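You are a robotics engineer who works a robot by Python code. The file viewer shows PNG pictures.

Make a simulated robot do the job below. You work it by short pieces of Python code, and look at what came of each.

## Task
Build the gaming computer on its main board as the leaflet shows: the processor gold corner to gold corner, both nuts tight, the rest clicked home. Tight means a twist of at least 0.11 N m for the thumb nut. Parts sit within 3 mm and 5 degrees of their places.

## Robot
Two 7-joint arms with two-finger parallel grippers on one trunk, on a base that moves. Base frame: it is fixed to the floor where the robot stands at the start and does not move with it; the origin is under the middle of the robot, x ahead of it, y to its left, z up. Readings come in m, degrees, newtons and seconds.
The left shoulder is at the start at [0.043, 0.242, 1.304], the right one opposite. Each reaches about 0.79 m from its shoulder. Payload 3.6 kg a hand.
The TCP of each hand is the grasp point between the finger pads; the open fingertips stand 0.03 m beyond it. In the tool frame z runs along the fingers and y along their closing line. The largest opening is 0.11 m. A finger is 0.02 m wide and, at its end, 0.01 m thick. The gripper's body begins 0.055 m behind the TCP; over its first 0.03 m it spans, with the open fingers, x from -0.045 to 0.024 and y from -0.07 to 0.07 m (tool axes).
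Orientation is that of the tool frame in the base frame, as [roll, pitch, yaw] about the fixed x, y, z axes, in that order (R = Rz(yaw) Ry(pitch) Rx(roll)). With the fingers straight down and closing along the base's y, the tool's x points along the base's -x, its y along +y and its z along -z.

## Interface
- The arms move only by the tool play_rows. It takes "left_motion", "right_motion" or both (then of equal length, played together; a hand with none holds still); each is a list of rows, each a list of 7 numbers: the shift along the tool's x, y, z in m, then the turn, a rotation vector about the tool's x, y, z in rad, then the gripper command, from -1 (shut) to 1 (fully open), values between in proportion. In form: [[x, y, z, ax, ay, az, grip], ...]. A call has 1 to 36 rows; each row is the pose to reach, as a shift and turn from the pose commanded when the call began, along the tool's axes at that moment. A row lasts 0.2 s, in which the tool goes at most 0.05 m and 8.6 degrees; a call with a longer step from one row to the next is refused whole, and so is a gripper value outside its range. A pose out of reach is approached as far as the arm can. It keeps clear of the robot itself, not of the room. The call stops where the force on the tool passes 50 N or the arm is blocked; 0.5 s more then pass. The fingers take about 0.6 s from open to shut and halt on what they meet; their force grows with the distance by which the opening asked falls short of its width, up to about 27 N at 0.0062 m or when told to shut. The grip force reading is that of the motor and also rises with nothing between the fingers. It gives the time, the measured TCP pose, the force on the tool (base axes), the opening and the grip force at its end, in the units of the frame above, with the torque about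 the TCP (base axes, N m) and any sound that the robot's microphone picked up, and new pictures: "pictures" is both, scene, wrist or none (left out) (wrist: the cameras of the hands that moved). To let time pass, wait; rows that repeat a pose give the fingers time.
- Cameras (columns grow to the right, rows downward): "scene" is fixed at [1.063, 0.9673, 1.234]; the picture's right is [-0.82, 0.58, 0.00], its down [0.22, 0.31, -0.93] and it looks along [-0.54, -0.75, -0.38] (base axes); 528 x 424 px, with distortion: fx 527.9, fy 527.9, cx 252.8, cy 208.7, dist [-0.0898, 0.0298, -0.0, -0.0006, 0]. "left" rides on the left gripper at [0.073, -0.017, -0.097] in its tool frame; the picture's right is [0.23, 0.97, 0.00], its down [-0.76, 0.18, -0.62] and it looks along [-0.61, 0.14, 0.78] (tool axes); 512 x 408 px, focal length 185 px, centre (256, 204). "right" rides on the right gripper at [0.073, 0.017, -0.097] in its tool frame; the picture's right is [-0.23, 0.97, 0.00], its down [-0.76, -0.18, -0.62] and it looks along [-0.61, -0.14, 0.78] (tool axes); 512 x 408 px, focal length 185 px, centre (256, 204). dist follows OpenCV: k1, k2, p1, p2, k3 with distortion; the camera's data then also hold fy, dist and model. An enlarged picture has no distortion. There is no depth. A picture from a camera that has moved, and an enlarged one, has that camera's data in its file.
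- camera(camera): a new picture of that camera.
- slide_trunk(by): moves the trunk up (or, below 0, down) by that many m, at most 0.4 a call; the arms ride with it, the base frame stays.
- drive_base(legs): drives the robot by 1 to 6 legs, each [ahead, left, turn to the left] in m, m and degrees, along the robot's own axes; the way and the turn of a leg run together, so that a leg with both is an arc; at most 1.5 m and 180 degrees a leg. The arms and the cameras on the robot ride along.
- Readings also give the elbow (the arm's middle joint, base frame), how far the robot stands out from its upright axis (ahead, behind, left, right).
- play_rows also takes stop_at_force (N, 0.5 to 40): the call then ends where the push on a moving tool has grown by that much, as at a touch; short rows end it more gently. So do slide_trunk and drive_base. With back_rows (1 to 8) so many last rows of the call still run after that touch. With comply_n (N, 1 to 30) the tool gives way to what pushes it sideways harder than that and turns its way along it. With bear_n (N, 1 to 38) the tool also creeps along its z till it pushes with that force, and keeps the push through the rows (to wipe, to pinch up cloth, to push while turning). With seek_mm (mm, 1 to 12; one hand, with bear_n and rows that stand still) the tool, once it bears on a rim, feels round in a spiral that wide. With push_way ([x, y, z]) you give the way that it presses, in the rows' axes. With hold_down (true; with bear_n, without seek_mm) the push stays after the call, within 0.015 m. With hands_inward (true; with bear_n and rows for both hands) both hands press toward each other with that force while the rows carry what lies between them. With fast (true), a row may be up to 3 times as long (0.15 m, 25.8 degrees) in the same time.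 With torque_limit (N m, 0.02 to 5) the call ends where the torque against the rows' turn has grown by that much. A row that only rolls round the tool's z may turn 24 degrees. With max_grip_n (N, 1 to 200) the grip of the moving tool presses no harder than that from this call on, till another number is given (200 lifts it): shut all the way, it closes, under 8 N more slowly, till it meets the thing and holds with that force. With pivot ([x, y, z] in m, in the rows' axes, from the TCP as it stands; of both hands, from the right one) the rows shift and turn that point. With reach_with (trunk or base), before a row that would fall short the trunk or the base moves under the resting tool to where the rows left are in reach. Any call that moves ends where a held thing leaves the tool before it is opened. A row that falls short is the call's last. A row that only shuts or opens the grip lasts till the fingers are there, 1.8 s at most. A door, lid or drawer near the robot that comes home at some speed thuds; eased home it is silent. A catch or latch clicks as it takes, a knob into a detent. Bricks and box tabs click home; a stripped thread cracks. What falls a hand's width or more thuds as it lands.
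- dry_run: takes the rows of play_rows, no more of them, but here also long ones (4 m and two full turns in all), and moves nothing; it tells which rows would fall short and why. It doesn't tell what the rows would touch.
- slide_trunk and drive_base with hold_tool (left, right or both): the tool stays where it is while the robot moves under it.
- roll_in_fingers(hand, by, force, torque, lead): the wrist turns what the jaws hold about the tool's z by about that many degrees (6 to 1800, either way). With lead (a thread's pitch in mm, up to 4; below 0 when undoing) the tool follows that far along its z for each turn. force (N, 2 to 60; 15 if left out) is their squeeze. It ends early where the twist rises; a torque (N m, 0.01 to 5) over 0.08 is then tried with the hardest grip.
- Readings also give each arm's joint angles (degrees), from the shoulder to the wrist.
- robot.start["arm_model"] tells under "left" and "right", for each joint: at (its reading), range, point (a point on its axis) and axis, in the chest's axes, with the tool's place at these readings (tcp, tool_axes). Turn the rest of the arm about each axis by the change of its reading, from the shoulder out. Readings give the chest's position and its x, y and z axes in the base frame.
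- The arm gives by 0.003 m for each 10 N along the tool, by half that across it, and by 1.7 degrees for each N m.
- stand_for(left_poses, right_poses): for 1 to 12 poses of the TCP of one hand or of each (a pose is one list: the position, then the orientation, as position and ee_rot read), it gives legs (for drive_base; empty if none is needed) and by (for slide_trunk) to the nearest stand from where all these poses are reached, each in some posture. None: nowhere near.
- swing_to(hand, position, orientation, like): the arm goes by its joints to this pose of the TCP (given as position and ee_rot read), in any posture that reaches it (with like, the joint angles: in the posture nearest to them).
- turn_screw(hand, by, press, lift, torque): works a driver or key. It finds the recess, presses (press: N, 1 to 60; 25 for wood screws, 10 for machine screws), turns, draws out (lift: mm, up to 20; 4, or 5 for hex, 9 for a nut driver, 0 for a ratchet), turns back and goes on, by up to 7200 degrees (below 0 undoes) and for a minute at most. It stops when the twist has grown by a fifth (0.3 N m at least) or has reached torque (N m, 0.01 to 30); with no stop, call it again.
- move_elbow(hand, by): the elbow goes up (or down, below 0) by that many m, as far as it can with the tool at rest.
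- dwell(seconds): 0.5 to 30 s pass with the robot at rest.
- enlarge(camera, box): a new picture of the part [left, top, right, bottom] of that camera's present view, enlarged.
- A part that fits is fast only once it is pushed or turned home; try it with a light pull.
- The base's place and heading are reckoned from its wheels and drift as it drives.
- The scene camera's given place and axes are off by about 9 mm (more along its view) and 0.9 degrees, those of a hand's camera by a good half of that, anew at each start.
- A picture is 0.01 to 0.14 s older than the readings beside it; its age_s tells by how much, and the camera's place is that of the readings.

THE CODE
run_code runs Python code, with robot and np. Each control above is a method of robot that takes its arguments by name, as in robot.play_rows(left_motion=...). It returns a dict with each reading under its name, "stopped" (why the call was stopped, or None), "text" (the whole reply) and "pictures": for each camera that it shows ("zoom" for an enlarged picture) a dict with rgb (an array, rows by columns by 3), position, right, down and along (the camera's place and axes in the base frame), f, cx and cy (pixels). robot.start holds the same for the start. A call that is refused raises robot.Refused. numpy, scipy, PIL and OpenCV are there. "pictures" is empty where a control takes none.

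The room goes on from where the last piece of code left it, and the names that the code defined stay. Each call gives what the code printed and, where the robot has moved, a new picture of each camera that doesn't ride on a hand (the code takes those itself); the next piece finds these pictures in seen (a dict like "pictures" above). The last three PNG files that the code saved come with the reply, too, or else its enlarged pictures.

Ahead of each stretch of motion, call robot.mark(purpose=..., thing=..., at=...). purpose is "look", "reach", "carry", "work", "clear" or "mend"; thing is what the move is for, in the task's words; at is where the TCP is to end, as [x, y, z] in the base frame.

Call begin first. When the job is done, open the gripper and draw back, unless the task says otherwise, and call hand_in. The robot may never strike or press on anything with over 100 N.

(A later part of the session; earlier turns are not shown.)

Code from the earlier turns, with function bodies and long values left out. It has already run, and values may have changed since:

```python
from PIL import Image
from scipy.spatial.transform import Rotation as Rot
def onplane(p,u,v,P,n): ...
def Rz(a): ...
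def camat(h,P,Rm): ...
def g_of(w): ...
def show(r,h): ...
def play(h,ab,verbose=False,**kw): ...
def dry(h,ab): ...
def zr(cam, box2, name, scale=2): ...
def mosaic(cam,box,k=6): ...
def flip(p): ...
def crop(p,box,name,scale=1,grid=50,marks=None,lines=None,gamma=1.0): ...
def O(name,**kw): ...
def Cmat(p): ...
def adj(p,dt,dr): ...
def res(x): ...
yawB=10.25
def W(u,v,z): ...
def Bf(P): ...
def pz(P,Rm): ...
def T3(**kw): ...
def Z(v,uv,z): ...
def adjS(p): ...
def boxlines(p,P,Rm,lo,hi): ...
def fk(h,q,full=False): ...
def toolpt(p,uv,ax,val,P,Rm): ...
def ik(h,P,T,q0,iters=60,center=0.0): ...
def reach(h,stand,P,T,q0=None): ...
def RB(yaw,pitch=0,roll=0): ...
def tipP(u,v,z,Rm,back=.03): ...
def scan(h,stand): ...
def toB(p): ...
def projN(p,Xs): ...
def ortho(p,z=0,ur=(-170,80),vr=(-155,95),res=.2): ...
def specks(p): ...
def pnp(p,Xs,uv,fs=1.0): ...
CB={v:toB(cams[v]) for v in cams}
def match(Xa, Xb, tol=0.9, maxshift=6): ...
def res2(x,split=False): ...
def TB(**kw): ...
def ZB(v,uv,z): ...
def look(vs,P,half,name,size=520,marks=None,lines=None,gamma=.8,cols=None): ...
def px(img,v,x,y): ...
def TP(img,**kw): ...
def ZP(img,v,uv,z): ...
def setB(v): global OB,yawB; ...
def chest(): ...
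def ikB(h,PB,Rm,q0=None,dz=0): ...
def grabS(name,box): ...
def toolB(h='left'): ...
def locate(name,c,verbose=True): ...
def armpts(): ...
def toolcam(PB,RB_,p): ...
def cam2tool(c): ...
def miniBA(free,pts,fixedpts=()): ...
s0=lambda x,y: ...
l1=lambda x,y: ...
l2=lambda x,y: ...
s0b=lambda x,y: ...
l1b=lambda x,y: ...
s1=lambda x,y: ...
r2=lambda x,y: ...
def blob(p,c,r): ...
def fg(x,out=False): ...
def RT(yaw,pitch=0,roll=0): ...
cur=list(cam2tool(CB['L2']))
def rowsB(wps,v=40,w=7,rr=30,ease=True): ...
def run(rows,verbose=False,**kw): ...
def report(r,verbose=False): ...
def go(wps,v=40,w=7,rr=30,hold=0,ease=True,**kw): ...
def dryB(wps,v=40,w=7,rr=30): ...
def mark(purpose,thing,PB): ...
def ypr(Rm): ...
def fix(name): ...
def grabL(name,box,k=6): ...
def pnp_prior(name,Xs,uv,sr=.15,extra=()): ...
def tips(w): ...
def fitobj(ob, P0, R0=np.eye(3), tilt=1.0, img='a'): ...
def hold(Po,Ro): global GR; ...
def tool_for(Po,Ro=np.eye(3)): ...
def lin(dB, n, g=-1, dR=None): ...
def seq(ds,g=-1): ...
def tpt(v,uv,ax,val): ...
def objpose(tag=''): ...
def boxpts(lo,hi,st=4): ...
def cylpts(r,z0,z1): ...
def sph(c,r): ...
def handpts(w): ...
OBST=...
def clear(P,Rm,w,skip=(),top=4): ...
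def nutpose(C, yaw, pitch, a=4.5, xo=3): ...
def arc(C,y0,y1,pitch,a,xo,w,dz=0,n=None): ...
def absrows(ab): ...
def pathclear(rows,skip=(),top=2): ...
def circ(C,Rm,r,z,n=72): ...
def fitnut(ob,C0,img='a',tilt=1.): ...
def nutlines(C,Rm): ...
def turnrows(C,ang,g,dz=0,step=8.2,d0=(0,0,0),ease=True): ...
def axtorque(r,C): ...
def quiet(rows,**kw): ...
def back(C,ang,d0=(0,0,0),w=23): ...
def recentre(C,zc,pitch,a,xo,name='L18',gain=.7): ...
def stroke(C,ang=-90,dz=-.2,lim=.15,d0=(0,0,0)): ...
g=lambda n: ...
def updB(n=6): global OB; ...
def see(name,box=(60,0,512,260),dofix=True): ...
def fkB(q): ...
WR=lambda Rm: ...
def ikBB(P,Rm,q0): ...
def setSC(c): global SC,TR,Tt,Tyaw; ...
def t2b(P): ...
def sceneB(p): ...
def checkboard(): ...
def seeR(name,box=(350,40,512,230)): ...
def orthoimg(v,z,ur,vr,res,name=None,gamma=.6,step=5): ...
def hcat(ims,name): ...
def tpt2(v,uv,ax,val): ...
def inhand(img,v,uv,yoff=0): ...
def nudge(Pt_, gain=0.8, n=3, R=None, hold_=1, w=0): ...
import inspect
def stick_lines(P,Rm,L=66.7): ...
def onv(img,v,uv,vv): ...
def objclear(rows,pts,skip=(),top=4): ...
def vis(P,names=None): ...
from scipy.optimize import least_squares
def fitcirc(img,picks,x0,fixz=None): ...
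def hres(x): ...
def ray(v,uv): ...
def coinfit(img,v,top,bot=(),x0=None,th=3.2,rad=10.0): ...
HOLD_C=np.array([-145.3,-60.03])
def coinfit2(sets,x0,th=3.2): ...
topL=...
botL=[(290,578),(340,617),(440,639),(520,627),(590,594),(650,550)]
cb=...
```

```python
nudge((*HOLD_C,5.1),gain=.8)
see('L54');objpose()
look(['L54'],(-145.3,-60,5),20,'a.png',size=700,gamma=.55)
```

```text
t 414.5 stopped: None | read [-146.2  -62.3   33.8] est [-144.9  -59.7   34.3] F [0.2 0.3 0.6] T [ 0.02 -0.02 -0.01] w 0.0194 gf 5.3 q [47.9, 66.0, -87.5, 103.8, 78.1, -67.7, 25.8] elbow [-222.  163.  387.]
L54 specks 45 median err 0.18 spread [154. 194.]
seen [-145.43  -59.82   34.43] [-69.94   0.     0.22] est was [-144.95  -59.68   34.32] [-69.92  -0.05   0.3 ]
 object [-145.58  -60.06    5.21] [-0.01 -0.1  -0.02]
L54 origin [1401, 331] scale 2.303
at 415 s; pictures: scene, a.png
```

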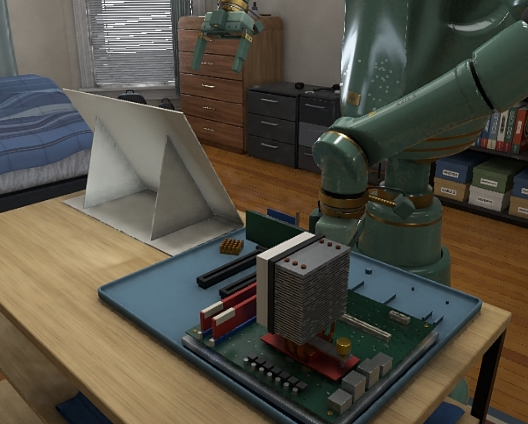

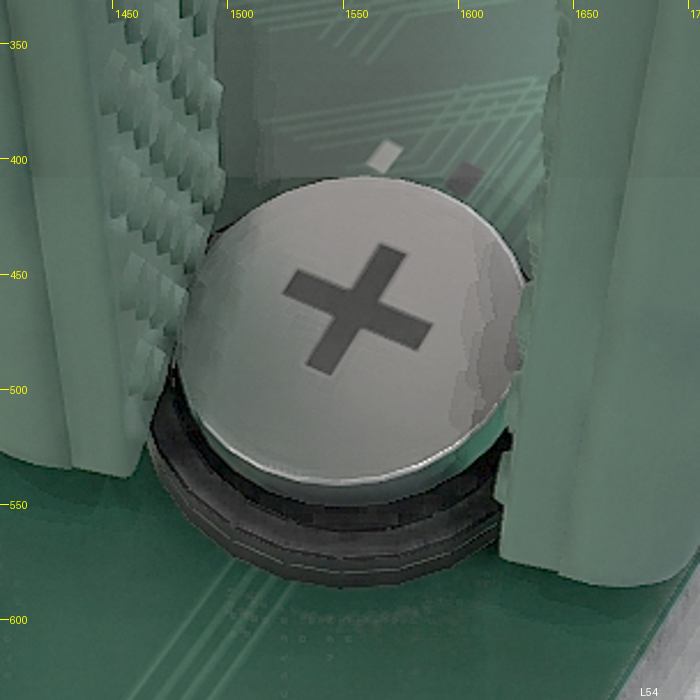

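```python
r=run(seq([(0.05,0,-.7),(0.1,0,-1.4),(0.1,0,-1.4),(0.1,0,-1.4)]));print(Rz(-yawB)@r['left_mean force'])
see('L55');objpose()
look(['L55'],(-145.3,-60,5),20,'a.png',size=700,gamma=.55)
```

```text
t 415.4 stopped: None | read [-146.2  -62.3   33.8] est [-145.3  -59.8   33. ] F [-0.4  0.9  4.2] T [ 0.02 -0.02  0.01] w 0.0194 gf 5.8 q [47.9, 65.9, -87.5, 103.8, 78.2, -67.7, 25.8] elbow [-222.  163.  387.]
[-0.4447  0.0694  4.09  ]
L55 specks 45 median err 0.17 spread [154. 194.]
seen [-145.47  -59.83   34.42] [-69.91  -0.04   0.18] est was [-145.33  -59.82   33.03] [-69.94   0.     0.22]
 object [-145.61  -60.04    5.2 ] [ 0.04 -0.13  0.01]
L55 origin [1401, 331] scale 2.303
at 415 s; pictures: scene, a.png
```

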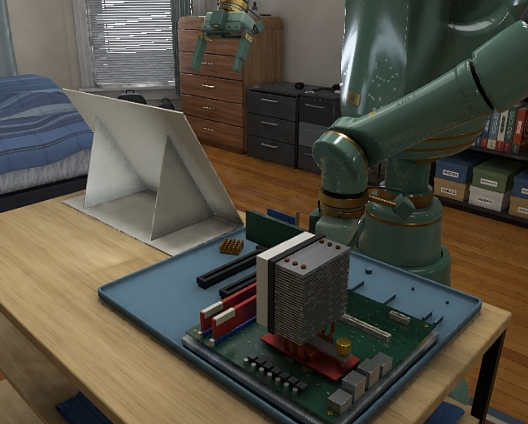

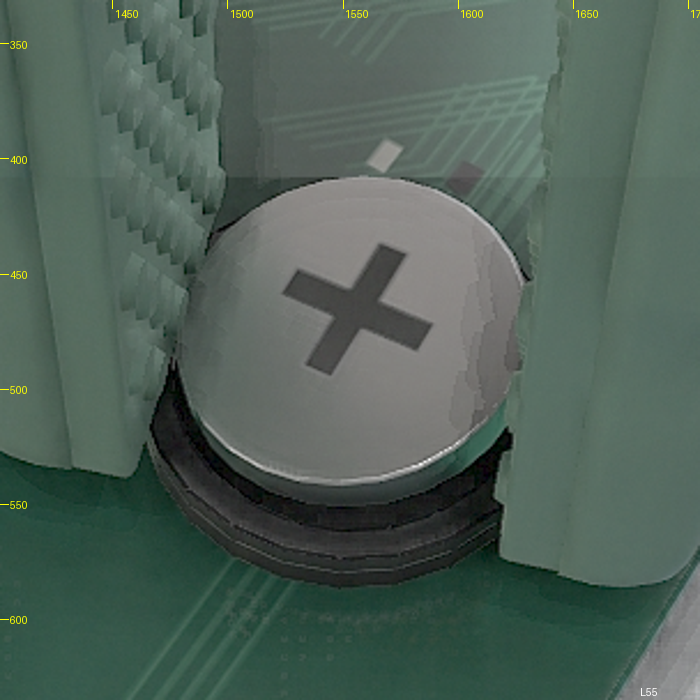

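```python
g=g_of(.025)
r=run(seq([(0.15,0,1.3)])+seq([(0.15,0,1.3)],g=g)+seq([(0.15,0,1.3)],g=g))
see('L56')
look(['L56'],(-145.3,-60,5),20,'a.png',size=900,gamma=.55)
seeR('R16');look(['R16'],(-145.3,-60,5),22,'b.png',size=800,gamma=.5)
```

```text
t 416.3 stopped: None | read [-146.5  -60.4   32.7] est [-145.3  -59.8   35.7] F [ 0.3  0.  -0.3] T [-0.03  0.02 -0.01] w 0.0253 gf 0.1 q [47.9, 66.0, -87.5, 103.9, 78.1, -67.7, 25.8] elbow [-224.  160.  389.]
L56 specks 48 median err 0.17 spread [154. 194.]
seen [-145.52  -59.22   34.51] [-69.91  -0.05   0.19] est was [-145.32  -59.83   35.72] [-69.91  -0.04   0.18]
L56 origin [1403, 328] scale 2.970
R16 specks 23 median err 0.07 spread [122. 186.]
R16 origin [274, 712] scale 7.407
at 416 s; pictures: scene, a.png, b.png
```

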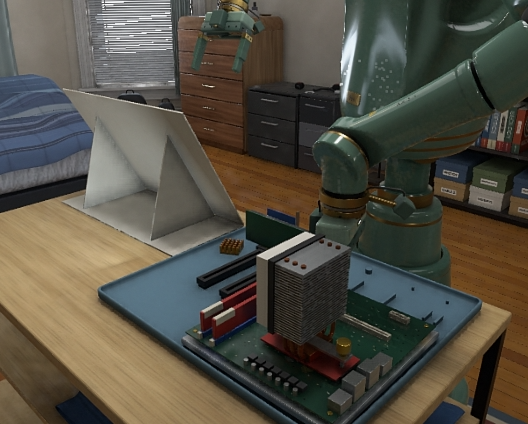

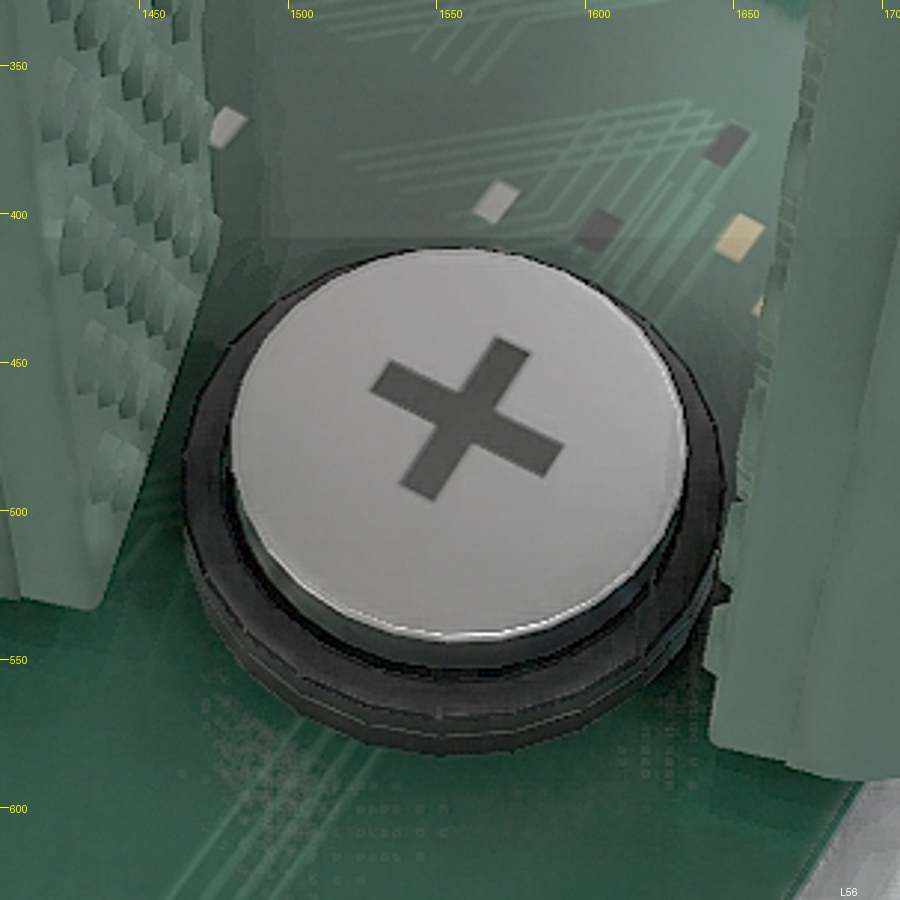

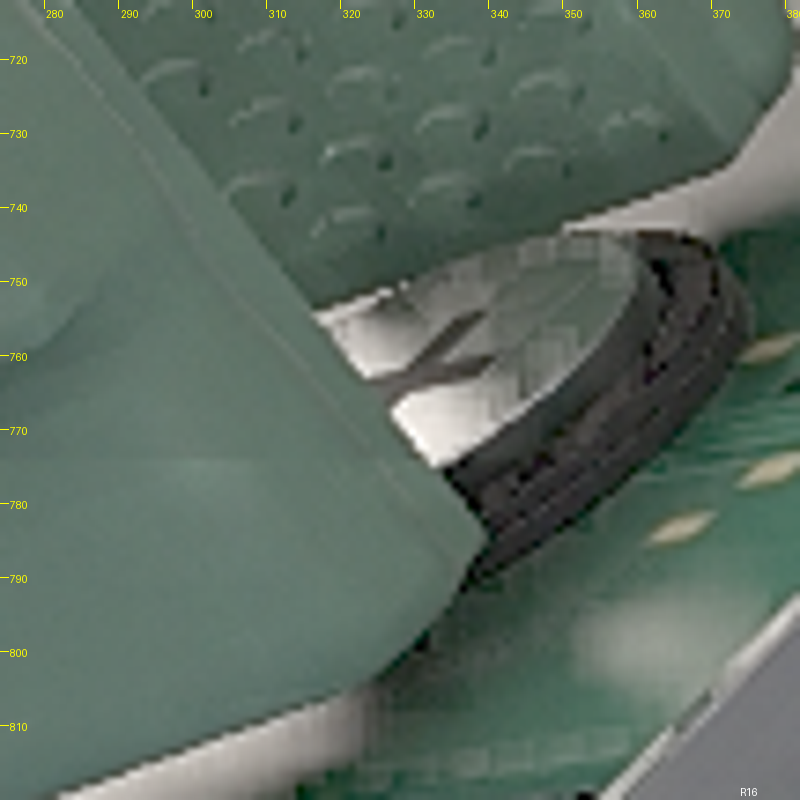

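```python
topL=[(233,450),(245,385),(290,315),(370,262),(460,247),(550,268),(630,322),(675,390),(686,460),(660,545),(600,603),(520,632),(450,637),(370,620),(295,575),(250,515)]
botL=[(290,605),(350,650),(450,670),(540,657),(610,617)]
x,cb,n=coinfit2([('a','L56',topL,botL,1),('b','R16',[(460,255),(540,234),(610,234),(640,270),(620,325),(560,388),(500,432),(440,468)],[],.4)],[-145.4,-60,6.5,0,0,10])
```

```text
top [-145.4   -60.26    6.37] bottom [-145.34  -60.2     3.17] tilt [ 1.1 -1.1] r 9.94 rms 0.106 bottom in tool [-1.01 -0.07 31.34]
at 416 s; pictures: none, as the robot has not moved
```

```python
mark('work','coin cell',(-145.3,-60,36))
r=run(seq([(0.1,-.3,3)],g=g_of(.025))+seq([(0.2,-.6,5.5)],g=g_of(.024))+seq([(0.2,-.6,5.5)]),max_grip_n=200)
r=run(seq([(0,0,-1)]*7),bear_n=15)
see('L57')
look(['L57'],(-145.3,-60,5),20,'a.png',size=800,gamma=.55)
```

```text
t 417.5 stopped: None | read [-147.   -63.1   38.5] est [-145.3  -59.8   40. ] F [ 0.  -0.3 -0.3] T [-0.04  0.02  0.  ] w 0.0 gf 19.6 q [48.4, 66.2, -87.3, 104.5, 78.8, -68.7, 26.2] elbow [-224.  165.  390.]
(pose taken from the reading)
t 419.1 stopped: None | read [-145.9  -60.5   35.1] est [-145.9  -60.5   35.1] F [-3.   3.1 15.2] T [ 0.07  0.06 -0.02] w 0.0 gf 19.9 q [48.0, 65.8, -87.3, 103.7, 78.5, -68.3, 25.9] elbow [-221.  161.  385.]
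heard: snap
L57 specks 49 median err 0.14 spread [154. 164.]
seen [-145.25  -60.58   35.92] [-69.92  -0.19   0.11] est was [-145.88  -60.45   35.11] [-69.44  -0.2    0.1 ]
L57 origin [1400, 342] scale 2.640
at 419 s; pictures: scene, a.png
```

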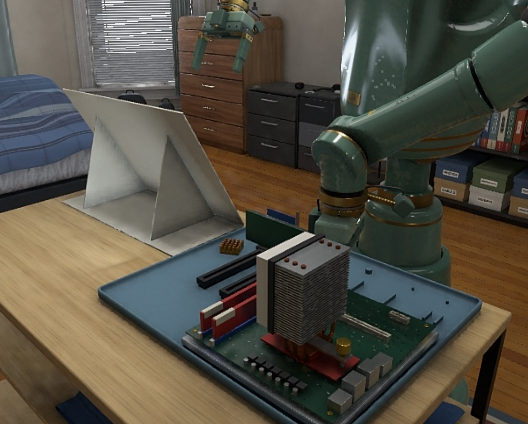

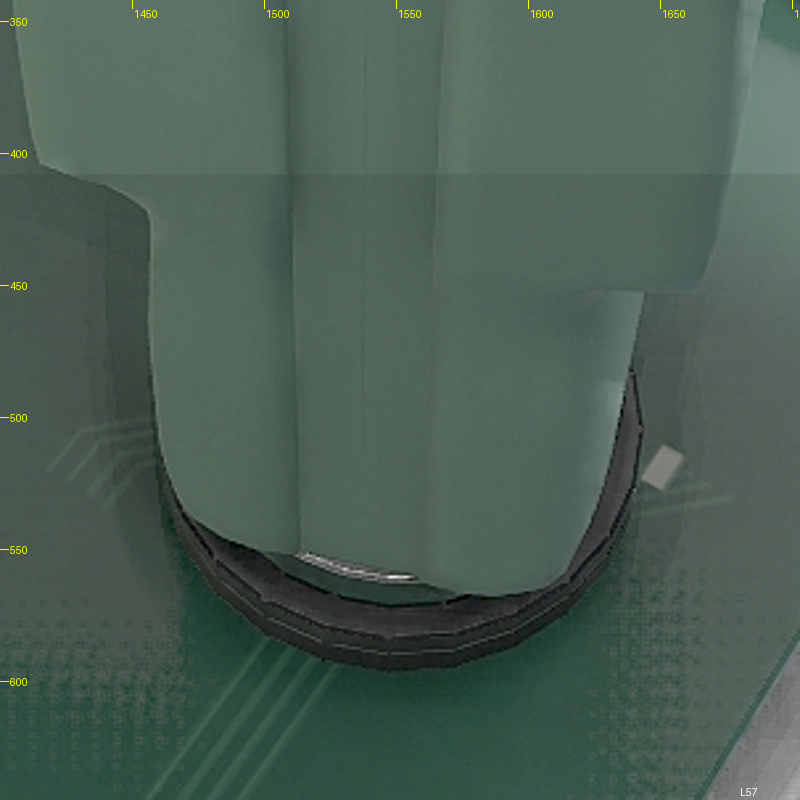

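```python
src=inspect.getsource(handpts).replace('h+10.8,30)','h+10.8,30.9)').replace('(10,-h,30)','(10,-h,30.9)');exec(src)
cur[0]=cur[0]+[.85,-.9,-5.8]
print(t2b((-212.5,-322,44)),t2b((-212.5,-167.5,44)))
look(['L29','L28','L42'],(-213,-321,44),14,'a.png',size=600,gamma=.6)
Rh=RT(-61.3,0,0);Ph=np.array([-171.3,-315.9,12.6])
wps=[(cur[0]+[0,0,28],cur[1],0,14),((-150,-200,66),RT(-66,0,0),44),(Ph+[2,1,42],Rh,44),(Ph,Rh,44,12)]
rows=rowsB(wps,v=40,rr=20);HELD=0
OBST['gpuT']=((-233,-322,-24),(-211.5,-166,45));OBST['gpuBr']=((-234,-170,-24),(-209,-164,55))
for l in rows:
    P=cur[0]+cur[1]@np.array(l[:3])*1000;Rm=cur[1]@Rot.from_rotvec(l[3:6]).as_matrix();print(P.round(1),ypr(Rm),round((l[6]+1)*55,1),clear(P,Rm,(l[6]+1)*55,top=3))
print(robot.dry_run(left_motion=rows)['text'])
```

```text
[-213.4481 -320.9576   44.    ] [-211.8289 -166.466    44.    ]
L29 origin [2441, 2076] scale 0.778
L28 origin [2124, 1983] scale 1.163
L42 origin [4530, 2873] scale 0.619
[-144.4  -61.5   36.2] [-69.92  -0.19   0.11] 0.0 [(5.3, 'tips', 'board'), (29.1, 'tips', 'floor'), (34.1, 'shank', 'board')]
[-144.4  -61.5   47.7] [-69.92  -0.19   0.11] 0.0 [(16.8, 'tips', 'board'), (39.6, 'body', 'fan'), (40.6, 'tips', 'floor')]
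[-144.8  -72.    58.2] [-69.67  -0.18   0.1 ] 2.9 [(27.2, 'tips', 'board'), (43.6, 'body', 'fan'), (47.8, 'body', 'frN')]
[-146.3 -109.1   60.8] [-68.57  -0.13   0.07] 15.1 [(29.9, 'tips', 'board'), (53.7, 'tips', 'floor'), (58.4, 'body', 'fan')]
[-147.9 -147.7   63. ] [-67.48  -0.07   0.04] 27.4 [(32.1, 'tips', 'board'), (34.8, 'shank', 'gpuBr'), (38.2, 'tips', 'gpuBr')]
[-149.5 -186.3   65.1] [-66.39  -0.02   0.01] 39.7 [(29.9, 'tips', 'gpuT'), (31.7, 'shank', 'gpuT'), (31.9, 'shank', 'gpuBr')]
[-154.1 -224.5   63.6] [-65.  -0.   0.] 44.0 [(23.4, 'tips', 'gpuT'), (25.6, 'shank', 'gpuT'), (43.7, 'tips', 'ram1T')]
[-160.5 -262.5   59.8] [-63.44  -0.    -0.  ] 44.0 [(17.2, 'tips', 'gpuT'), (18.4, 'shank', 'gpuT'), (40.9, 'tips', 'ram2T')]
[-166.8 -300.2   56. ] [-61.89  -0.    -0.  ] 44.0 [(11.0, 'tips', 'gpuT'), (11.4, 'shank', 'gpuT'), (39.6, 'tips', 'ram2T')]
[-169.6 -315.1   47.4] [-61.3  -0.   -0. ] 44.0 [(4.5, 'shank', 'gpuT'), (8.3, 'tips', 'gpuT'), (24.4, 'body', 'leaflet')]
[-170.2 -315.3   35.8] [-61.3  -0.   -0. ] 44.0 [(4.1, 'shank', 'gpuT'), (7.7, 'tips', 'gpuT'), (24.0, 'body', 'leaflet')]
[-170.7 -315.6   24.2] [-61.3  -0.   -0. ] 44.0 [(3.6, 'shank', 'gpuT'), (7.2, 'tips', 'gpuT'), (17.1, 'tips', 'floor')]
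[-171.1 -315.8   16.1] [-61.3  -0.   -0. ] 44.0 [(3.4, 'shank', 'gpuT'), (6.8, 'tips', 'gpuT'), (9.0, 'tips', 'floor')]
[-171.3 -315.9   12.6] [-61.3  -0.   -0. ] 44.0 [(3.3, 'shank', 'gpuT'), (5.5, 'tips', 'floor'), (6.7, 'tips', 'gpuT')]
every row is in reach
at 419 s; pictures: scene, a.png
```

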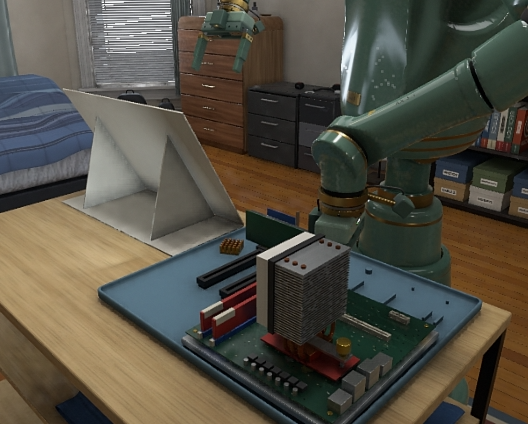

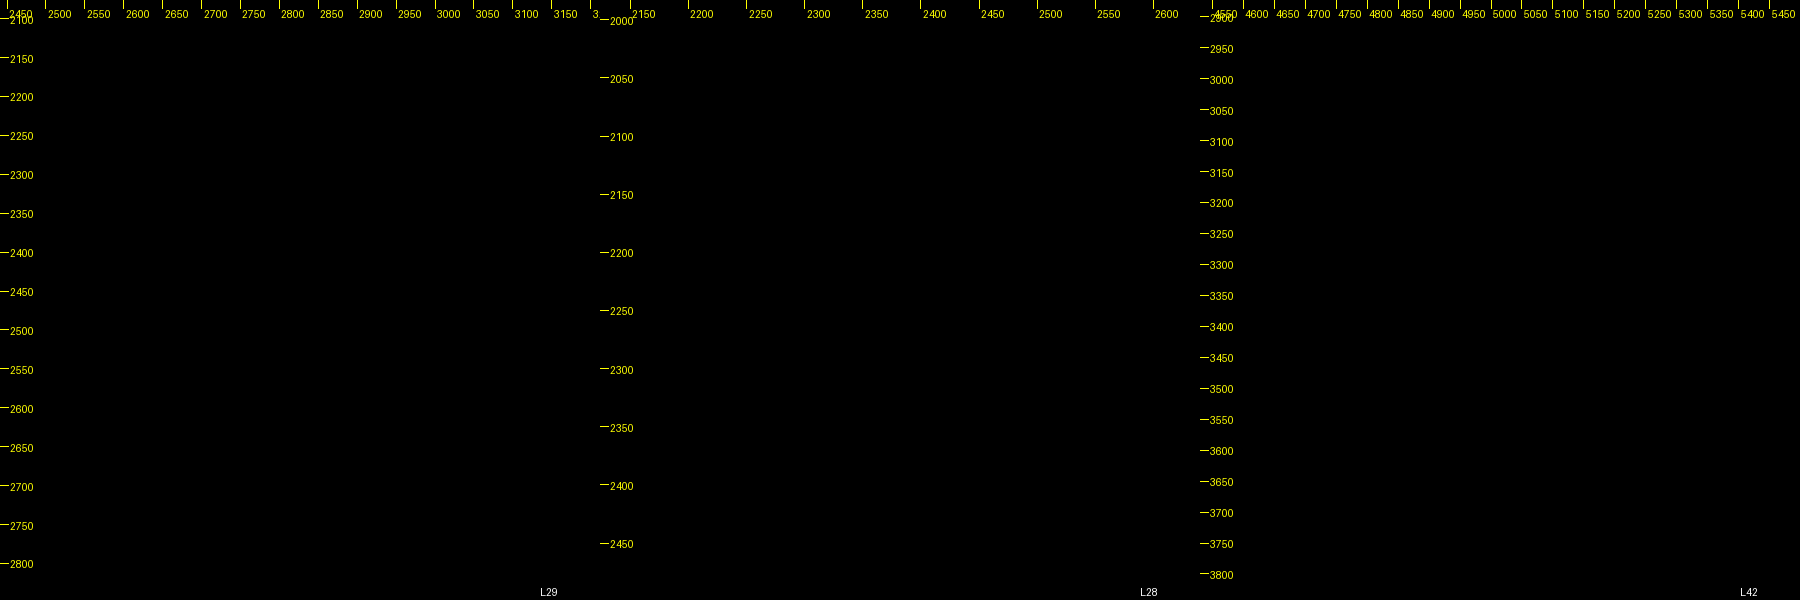

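```python
grabS('S26',[205,195,320,275])
seeR('R17',box=(335,40,512,200))
Image.fromarray(CB['L57']['rgb'][::2,::2]).save('c.png')
look(['S26'],(-230,-250,15),110,'a.png',size=1300,gamma=.6)
look(['R17'],(-240,-255,10),120,'b.png',size=1300,gamma=.6)
```

```text
R17 specks 22 median err 0.07 spread [122. 186.]
S26 origin [88, -135] scale 1.821
R17 origin [287, 371] scale 1.778
at 419 s; pictures: c.png, a.png, b.png
```

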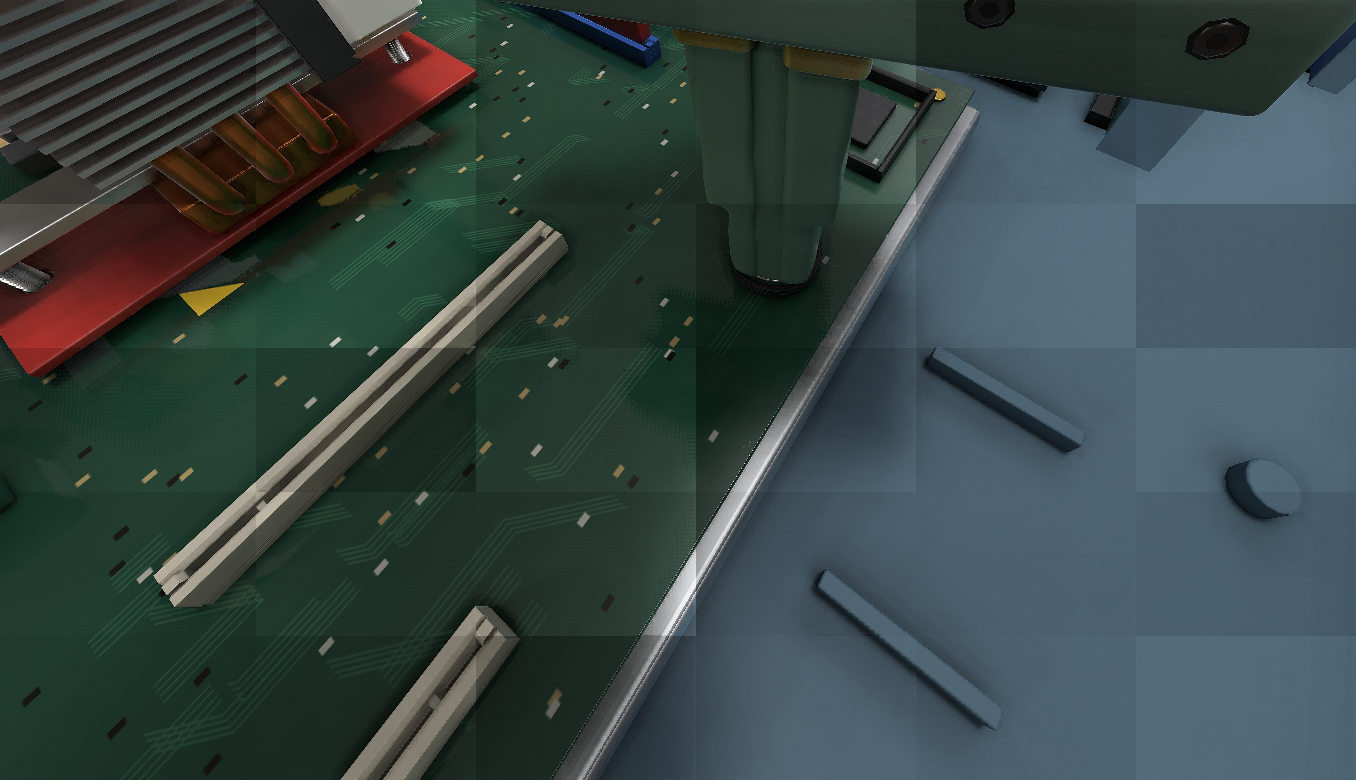

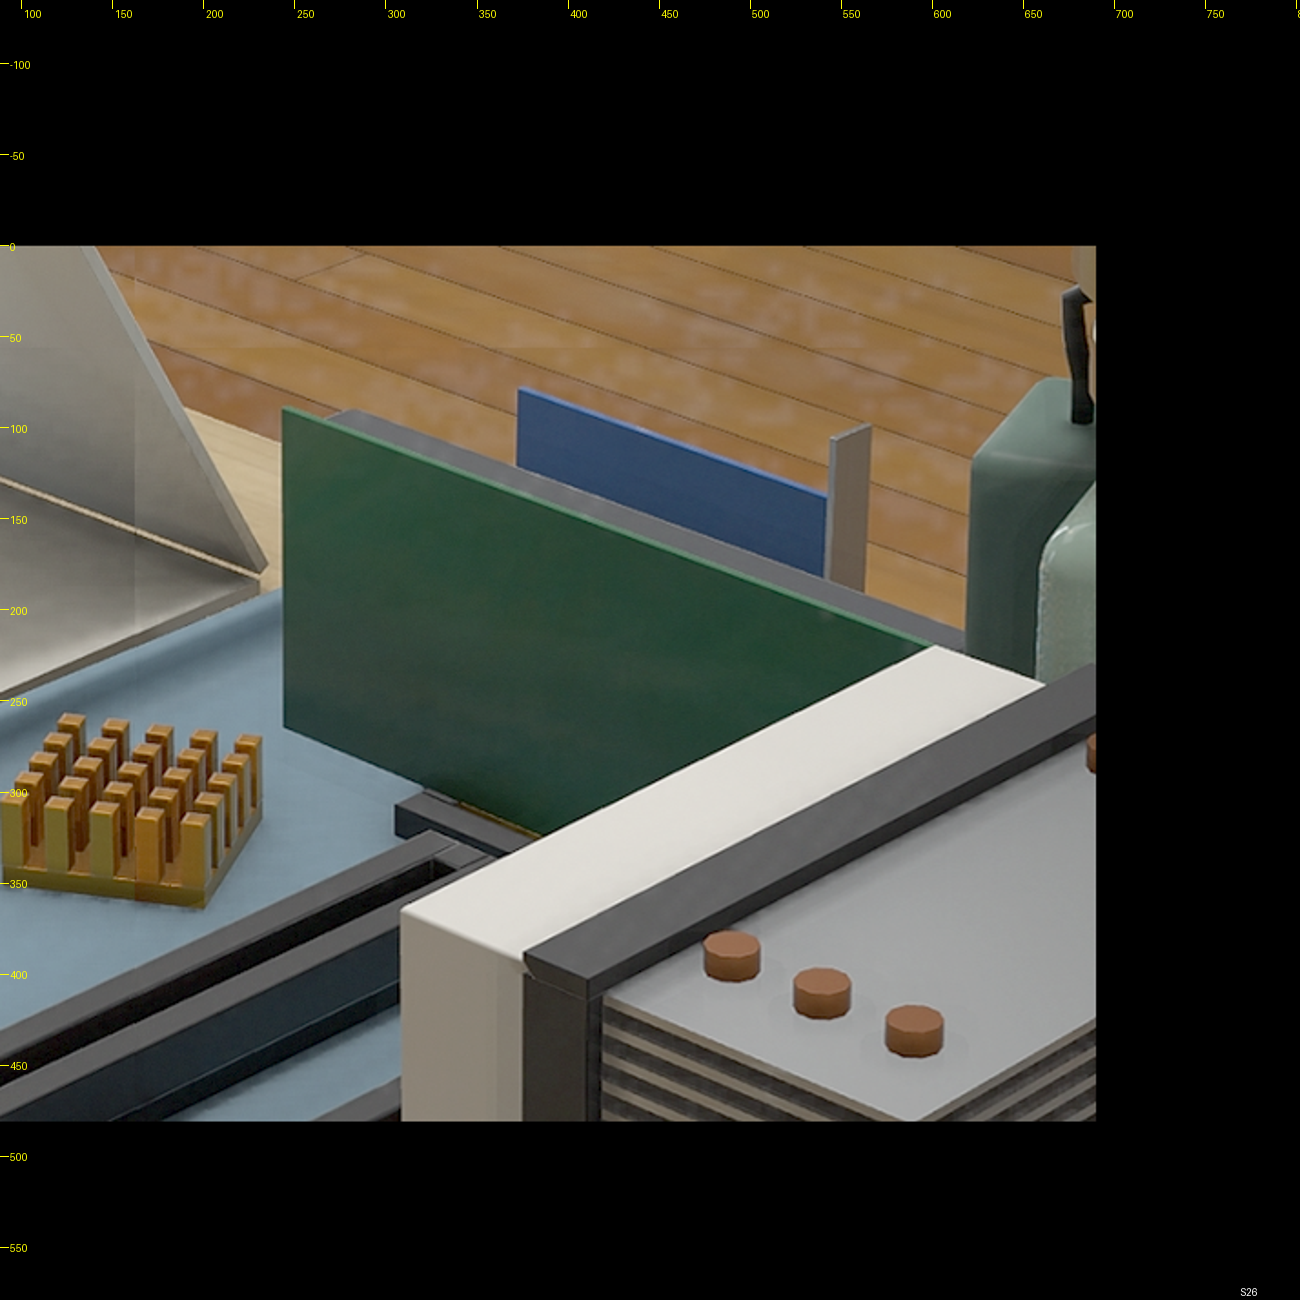

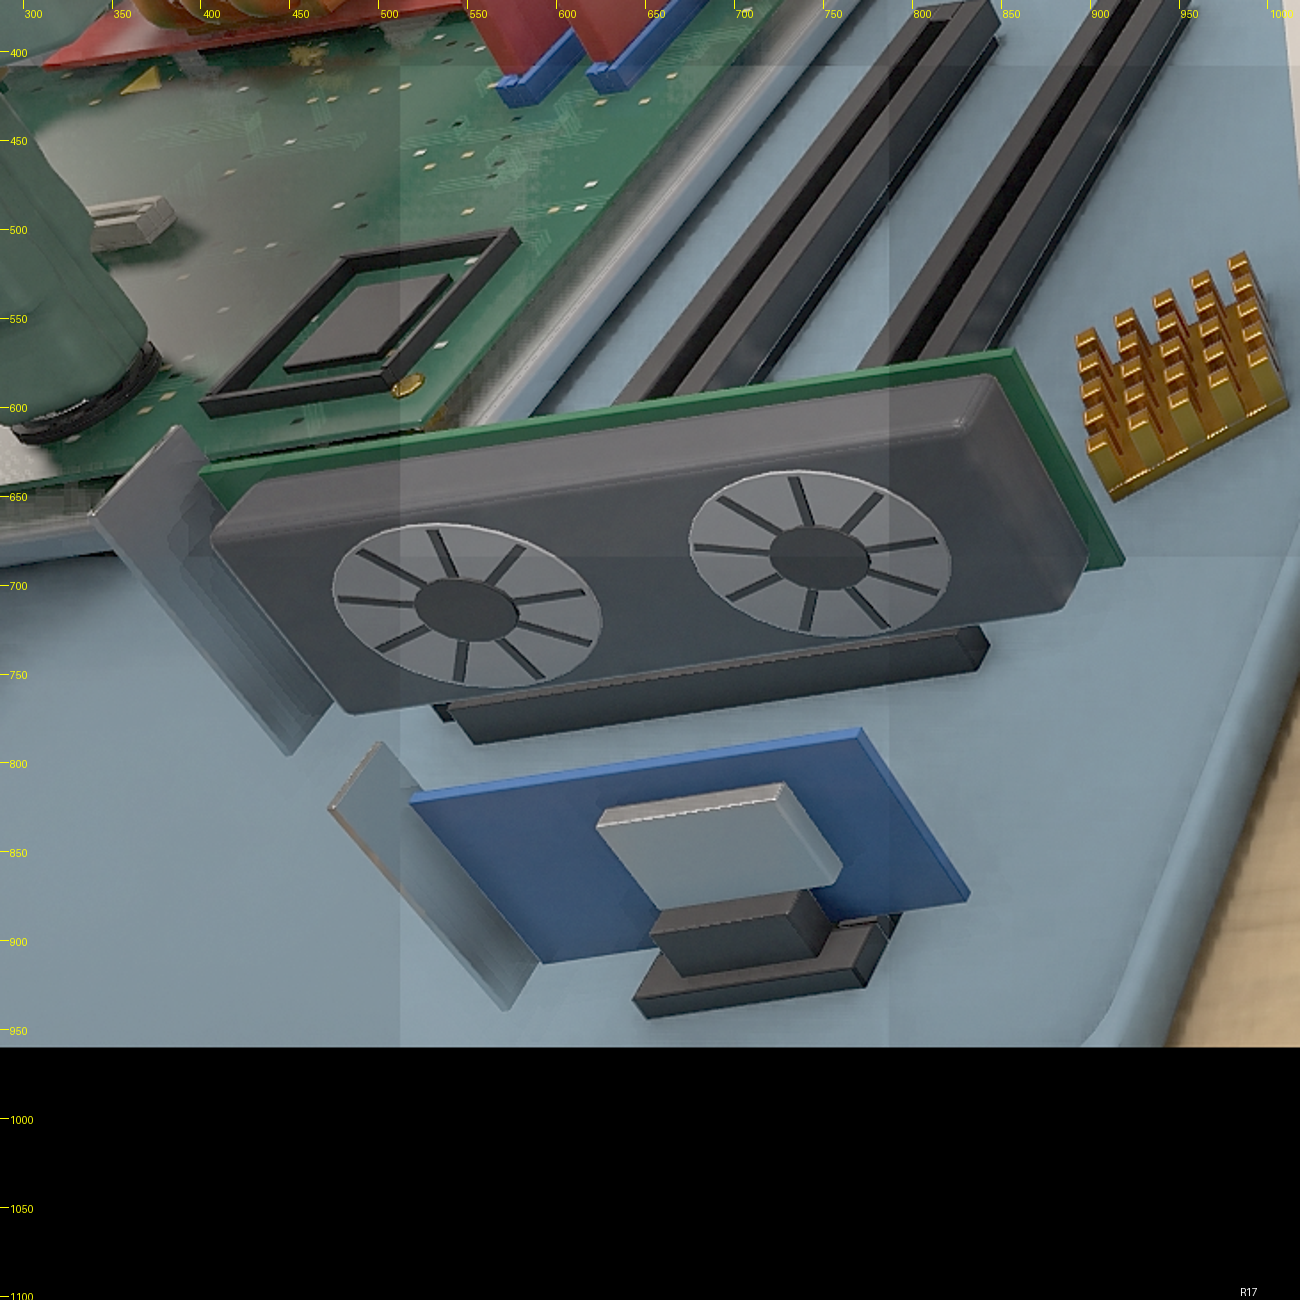

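```python
print('gpu top right far',TP('a',S26=(282,408)) if False else TB(S26=px('a','S26',282,408),R17=px('b','R17',1015,348)))
print('gpu bottom right',TB(S26=px('a','S26',284,726),R17=px('b','R17',1125,560)))
print('wifi top right',TB(S26=px('a','S26',518,389),R17=px('b','R17',861,728)))
print('wifi bracket far top',TB(S26=px('a','S26',833,437),R17=px('b','R17',380,742)),TB(S26=px('a','S26',869,423),R17=px('b','R17',330,808)))
print('hs pins',TB(S26=px('a','S26',248,739),R17=px('b','R17',1097,441)),TB(S26=px('a','S26',72,718),R17=px('b','R17',1258,354)),TB(S26=px('a','S26',197,817),R17=px('b','R17',1086,334)))
print([x[:2] for x in vis((-213,-321,44))]);print([x[:2] for x in vis((-212,-166,44))])
```

```text
gpu top right far (array([-214.85, -322.17,   43.66]), array([0.08, 0.08]))
gpu bottom right (array([-214.58, -322.09,  -17.13]), array([0.12, 0.12]))
wifi top right (array([-275.23, -321.44,   29.69]), array([0.17, 0.17]))
wifi bracket far top (array([-273.53, -246.97,   41.8 ]), array([0.08, 0.08])) (array([-283.22, -246.74,   41.6 ]), array([0.18, 0.18]))
hs pins (array([-192.97, -309.67,   -8.15]), array([0.04, 0.04])) (array([-177.44, -337.69,   -7.82]), array([0.15, 0.15])) (array([-164.7 , -294.18,   -7.77]), array([0.28, 0.28]))
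[(np.float64(6.4), 'L25'), (np.float64(6.1), 'L2'), (np.float64(3.7), 'L26'), (np.float64(3.7), 'L1'), (np.float64(3.6), 'R0'), (np.float64(3.6), 'L27'), (np.float64(3.2), 'S26'), (np.float64(3.2), 'S13'), (np.float64(3.2), 'S12'), (np.float64(3.1), 'Sl'), (np.float64(3.1), 'S11'), (np.float64(3.1), 'S1'), (np.float64(3.1), 'S0'), (np.float64(3.1), 'L15'), (np.float64(3.0), 'R9'), (np.float64(3.0), 'R7'), (np.float64(3.0), 'R6'), (np.float64(3.0), 'R2'), (np.float64(3.0), 'R16'), (np.float64(3.0), 'R15'), (np.float64(3.0), 'R14'), (np.float64(3.0), 'R13'), (np.float64(3.0), 'R12'), (np.float64(3.0), 'R11'), (np.float64(3.0), 'R10'), (np.float64(3.0), 'L14'), (np.float64(2.9), 'R8'), (np.float64(2.9), 'R17'), (np.float64(2.8), 'L0'), (np.float64(2.3), 'L17'), (np.float64(2.2), 'L16'), (np.float64(2.0), 'L19')]
[(np.float64(13.7), 'L28'), (np.float64(5.5), 'L21'), (np.float64(5.4), 'L25'), (np.float64(5.3), 'L26'), (np.float64(5.2), 'L27'), (np.float64(4.2), 'L15'), (np.float64(4.1), 'L1'), (np.float64(4.0), 'L14'), (np.float64(3.9), 'R0'), (np.float64(3.5), 'S9'), (np.float64(3.5), 'S26'), (np.float64(3.5), 'S13'), (np.float64(3.5), 'S12'), (np.float64(3.5), 'S11'), (np.float64(3.5), 'S10'), (np.float64(3.5), 'S0'), (np.float64(3.2), 'L17'), (np.float64(3.1), 'L16'), (np.float64(3.0), 'R9'), (np.float64(3.0), 'R8'), (np.float64(3.0), 'R7'), (np.float64(3.0), 'R6'), (np.float64(3.0), 'R2'), (np.float64(3.0), 'R17'), (np.float64(3.0), 'R16'), (np.float64(3.0), 'R15'), (np.float64(3.0), 'R14'), (np.float64(3.0), 'R13'), (np.float64(3.0), 'R12'), (np.float64(3.0), 'R11'), (np.float64(3.0), 'R10'), (np.float64(2.8), 'L0'), (np.float64(2.7), 'L19')]
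at 419 s; pictures: none, as the robot has not moved
```

```python
OBST['gpuT']=((-234,-322.5,-24),(-213,-166,44))
Ph=np.array([-171.1,-315.9,12.6])
mark('reach','heat sink',Ph)
wps=[(cur[0]+[0,0,28],cur[1],0,14),((-150,-200,66),RT(-66,0,0),45),(Ph+[1,0.5,42],Rh,45),(Ph,Rh,45,12)]
r=go(wps,v=40,rr=20,hold=1)
grabL('L58',[60,0,512,260])
look(['L58'],(-171.1,-315.9,-10),36,'a.png',size=1000,gamma=.6)
seeR('R18',box=(335,40,512,200));look(['R18'],(-171.1,-315.9,-10),45,'b.png',size=800,gamma=.6)
```

```text
t 422.2 stopped: None | read [-169.7 -317.2   13.4] est [-171.1 -315.9   12.6] F [-1.   0.3  0.5] T [-0.01 -0.03 -0.01] w 0.0448 gf 0.0 q [54.5, 23.5, -86.2, 76.5, 81.3, -83.9, 51.1] elbow [-205.  -50.  312.]
L58 origin [1270, 172] scale 1.754
R18 specks 13 median err 0.05 spread [110. 211.]
R18 origin [829, 455] scale 3.493
at 422 s; pictures: scene, a.png, b.png
```

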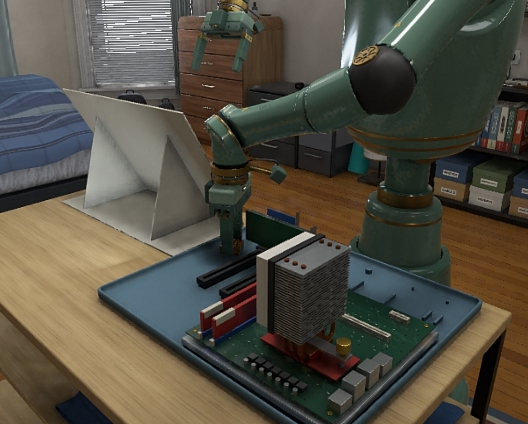

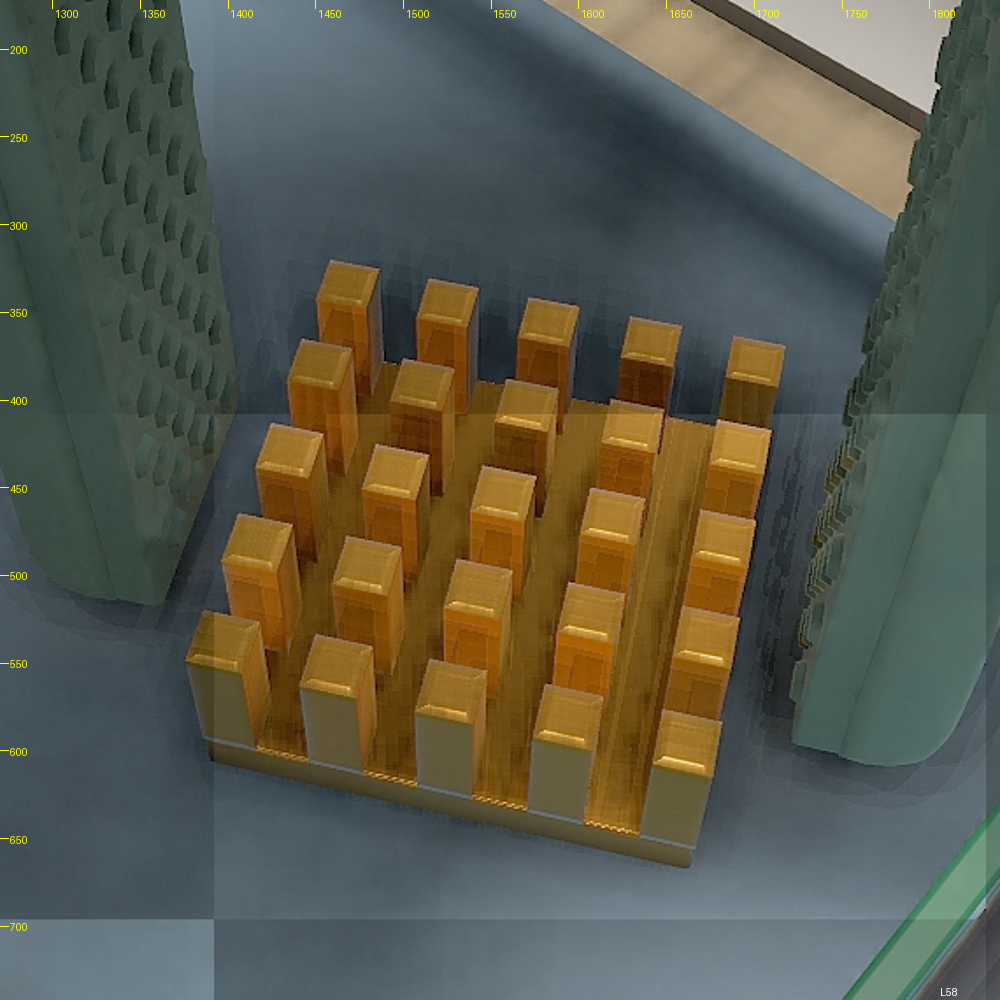

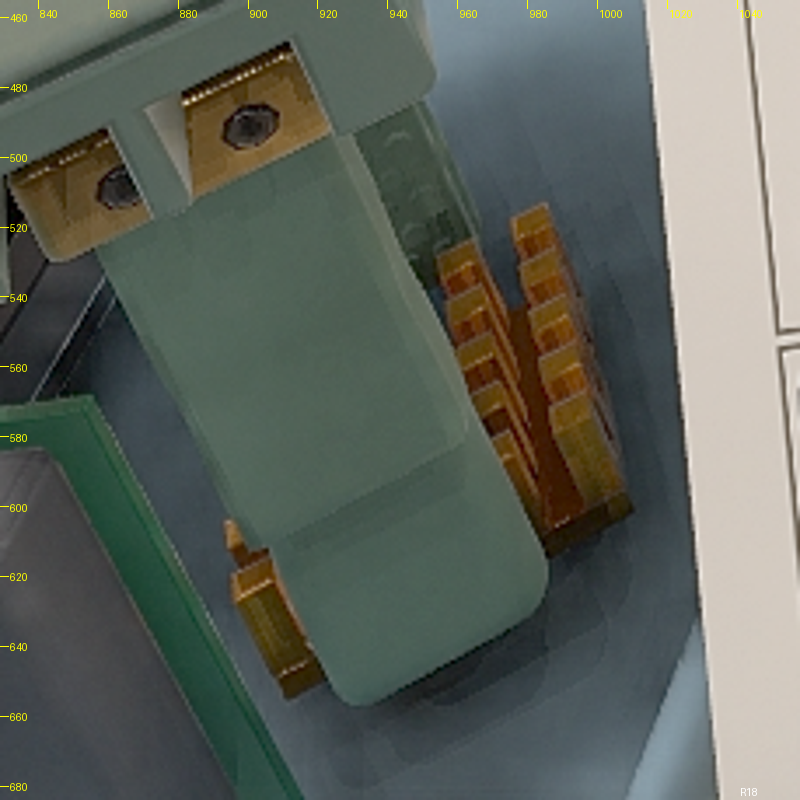

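```python
def hsfit(img,v,pins,extra=()):
    X=[];U=[]
    for (i,j),uv in pins.items(): X.append([(i-2)*8,(2-j)*8,-16]);U.append(px(img,v,*uv))
    for P,uv in extra: X.append(P);U.append(px(img,v,*uv))
    X=np.array(X,float);U=np.array(U)
    def res(x):
        Q=cur[0]+(x[:3]+Rot.from_rotvec(x[3:]).apply(X))@cur[1].T;return (projN(CB[v],Q)-U).ravel()
    s=least_squares(res,[0,0,36,0,0,0]);print('base centre in tool',s.x[:3].round(2),np.degrees(s.x[3:]).round(2),'rms px %.2f'%np.sqrt(np.mean(s.fun**2)));return s.x
rowsP=[[(350,283),(449,302),(549,321),(651,340),(756,360)],[(322,362),(423,383),(527,404),(632,425),(740,446)],[(292,448),(397,470),(504,492),(613,514),(724,537)],[(259,541),(368,563),(479,586),(591,611),(706,636)],[(225,638),(338,662),(452,688),(569,713),(688,741)]]
pins={(i,j):rowsP[i][j] for i in range(5) for j in range(5)}
xh=hsfit('a','L58',pins,[((18,18,0),(211,762)),((18,-18,0),(690,869))])
```

```text
base centre in tool [-0.8  -0.01 38.53] [-0.16  0.09  0.04] rms px 0.36
at 422 s; pictures: none, as the robot has not moved
```

```python
r=run([[-.0005,0,.0015,0,0,0,g_of(.042)]]+[[-.0005,0,.0015,0,0,0,-1]]*3)
grabL('L59',[60,0,512,260])
look(['L59'],cur[0]+cur[1]@[0,0,23],36,'a.png',size=1000,gamma=.6)
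```

```text
t 423.3 stopped: None | read [-171.4 -316.2   13.5] est [-170.9 -316.3   11.1] F [ 1.2 -1.3  1.2] T [ 0.01 -0.   -0.02] w 0.0346 gf 27.3 q [54.4, 23.5, -86.2, 76.6, 81.1, -83.8, 51.2] elbow [-206.  -51.  311.]
L59 origin [1270, 175] scale 1.761
at 423 s; pictures: scene, a.png
```

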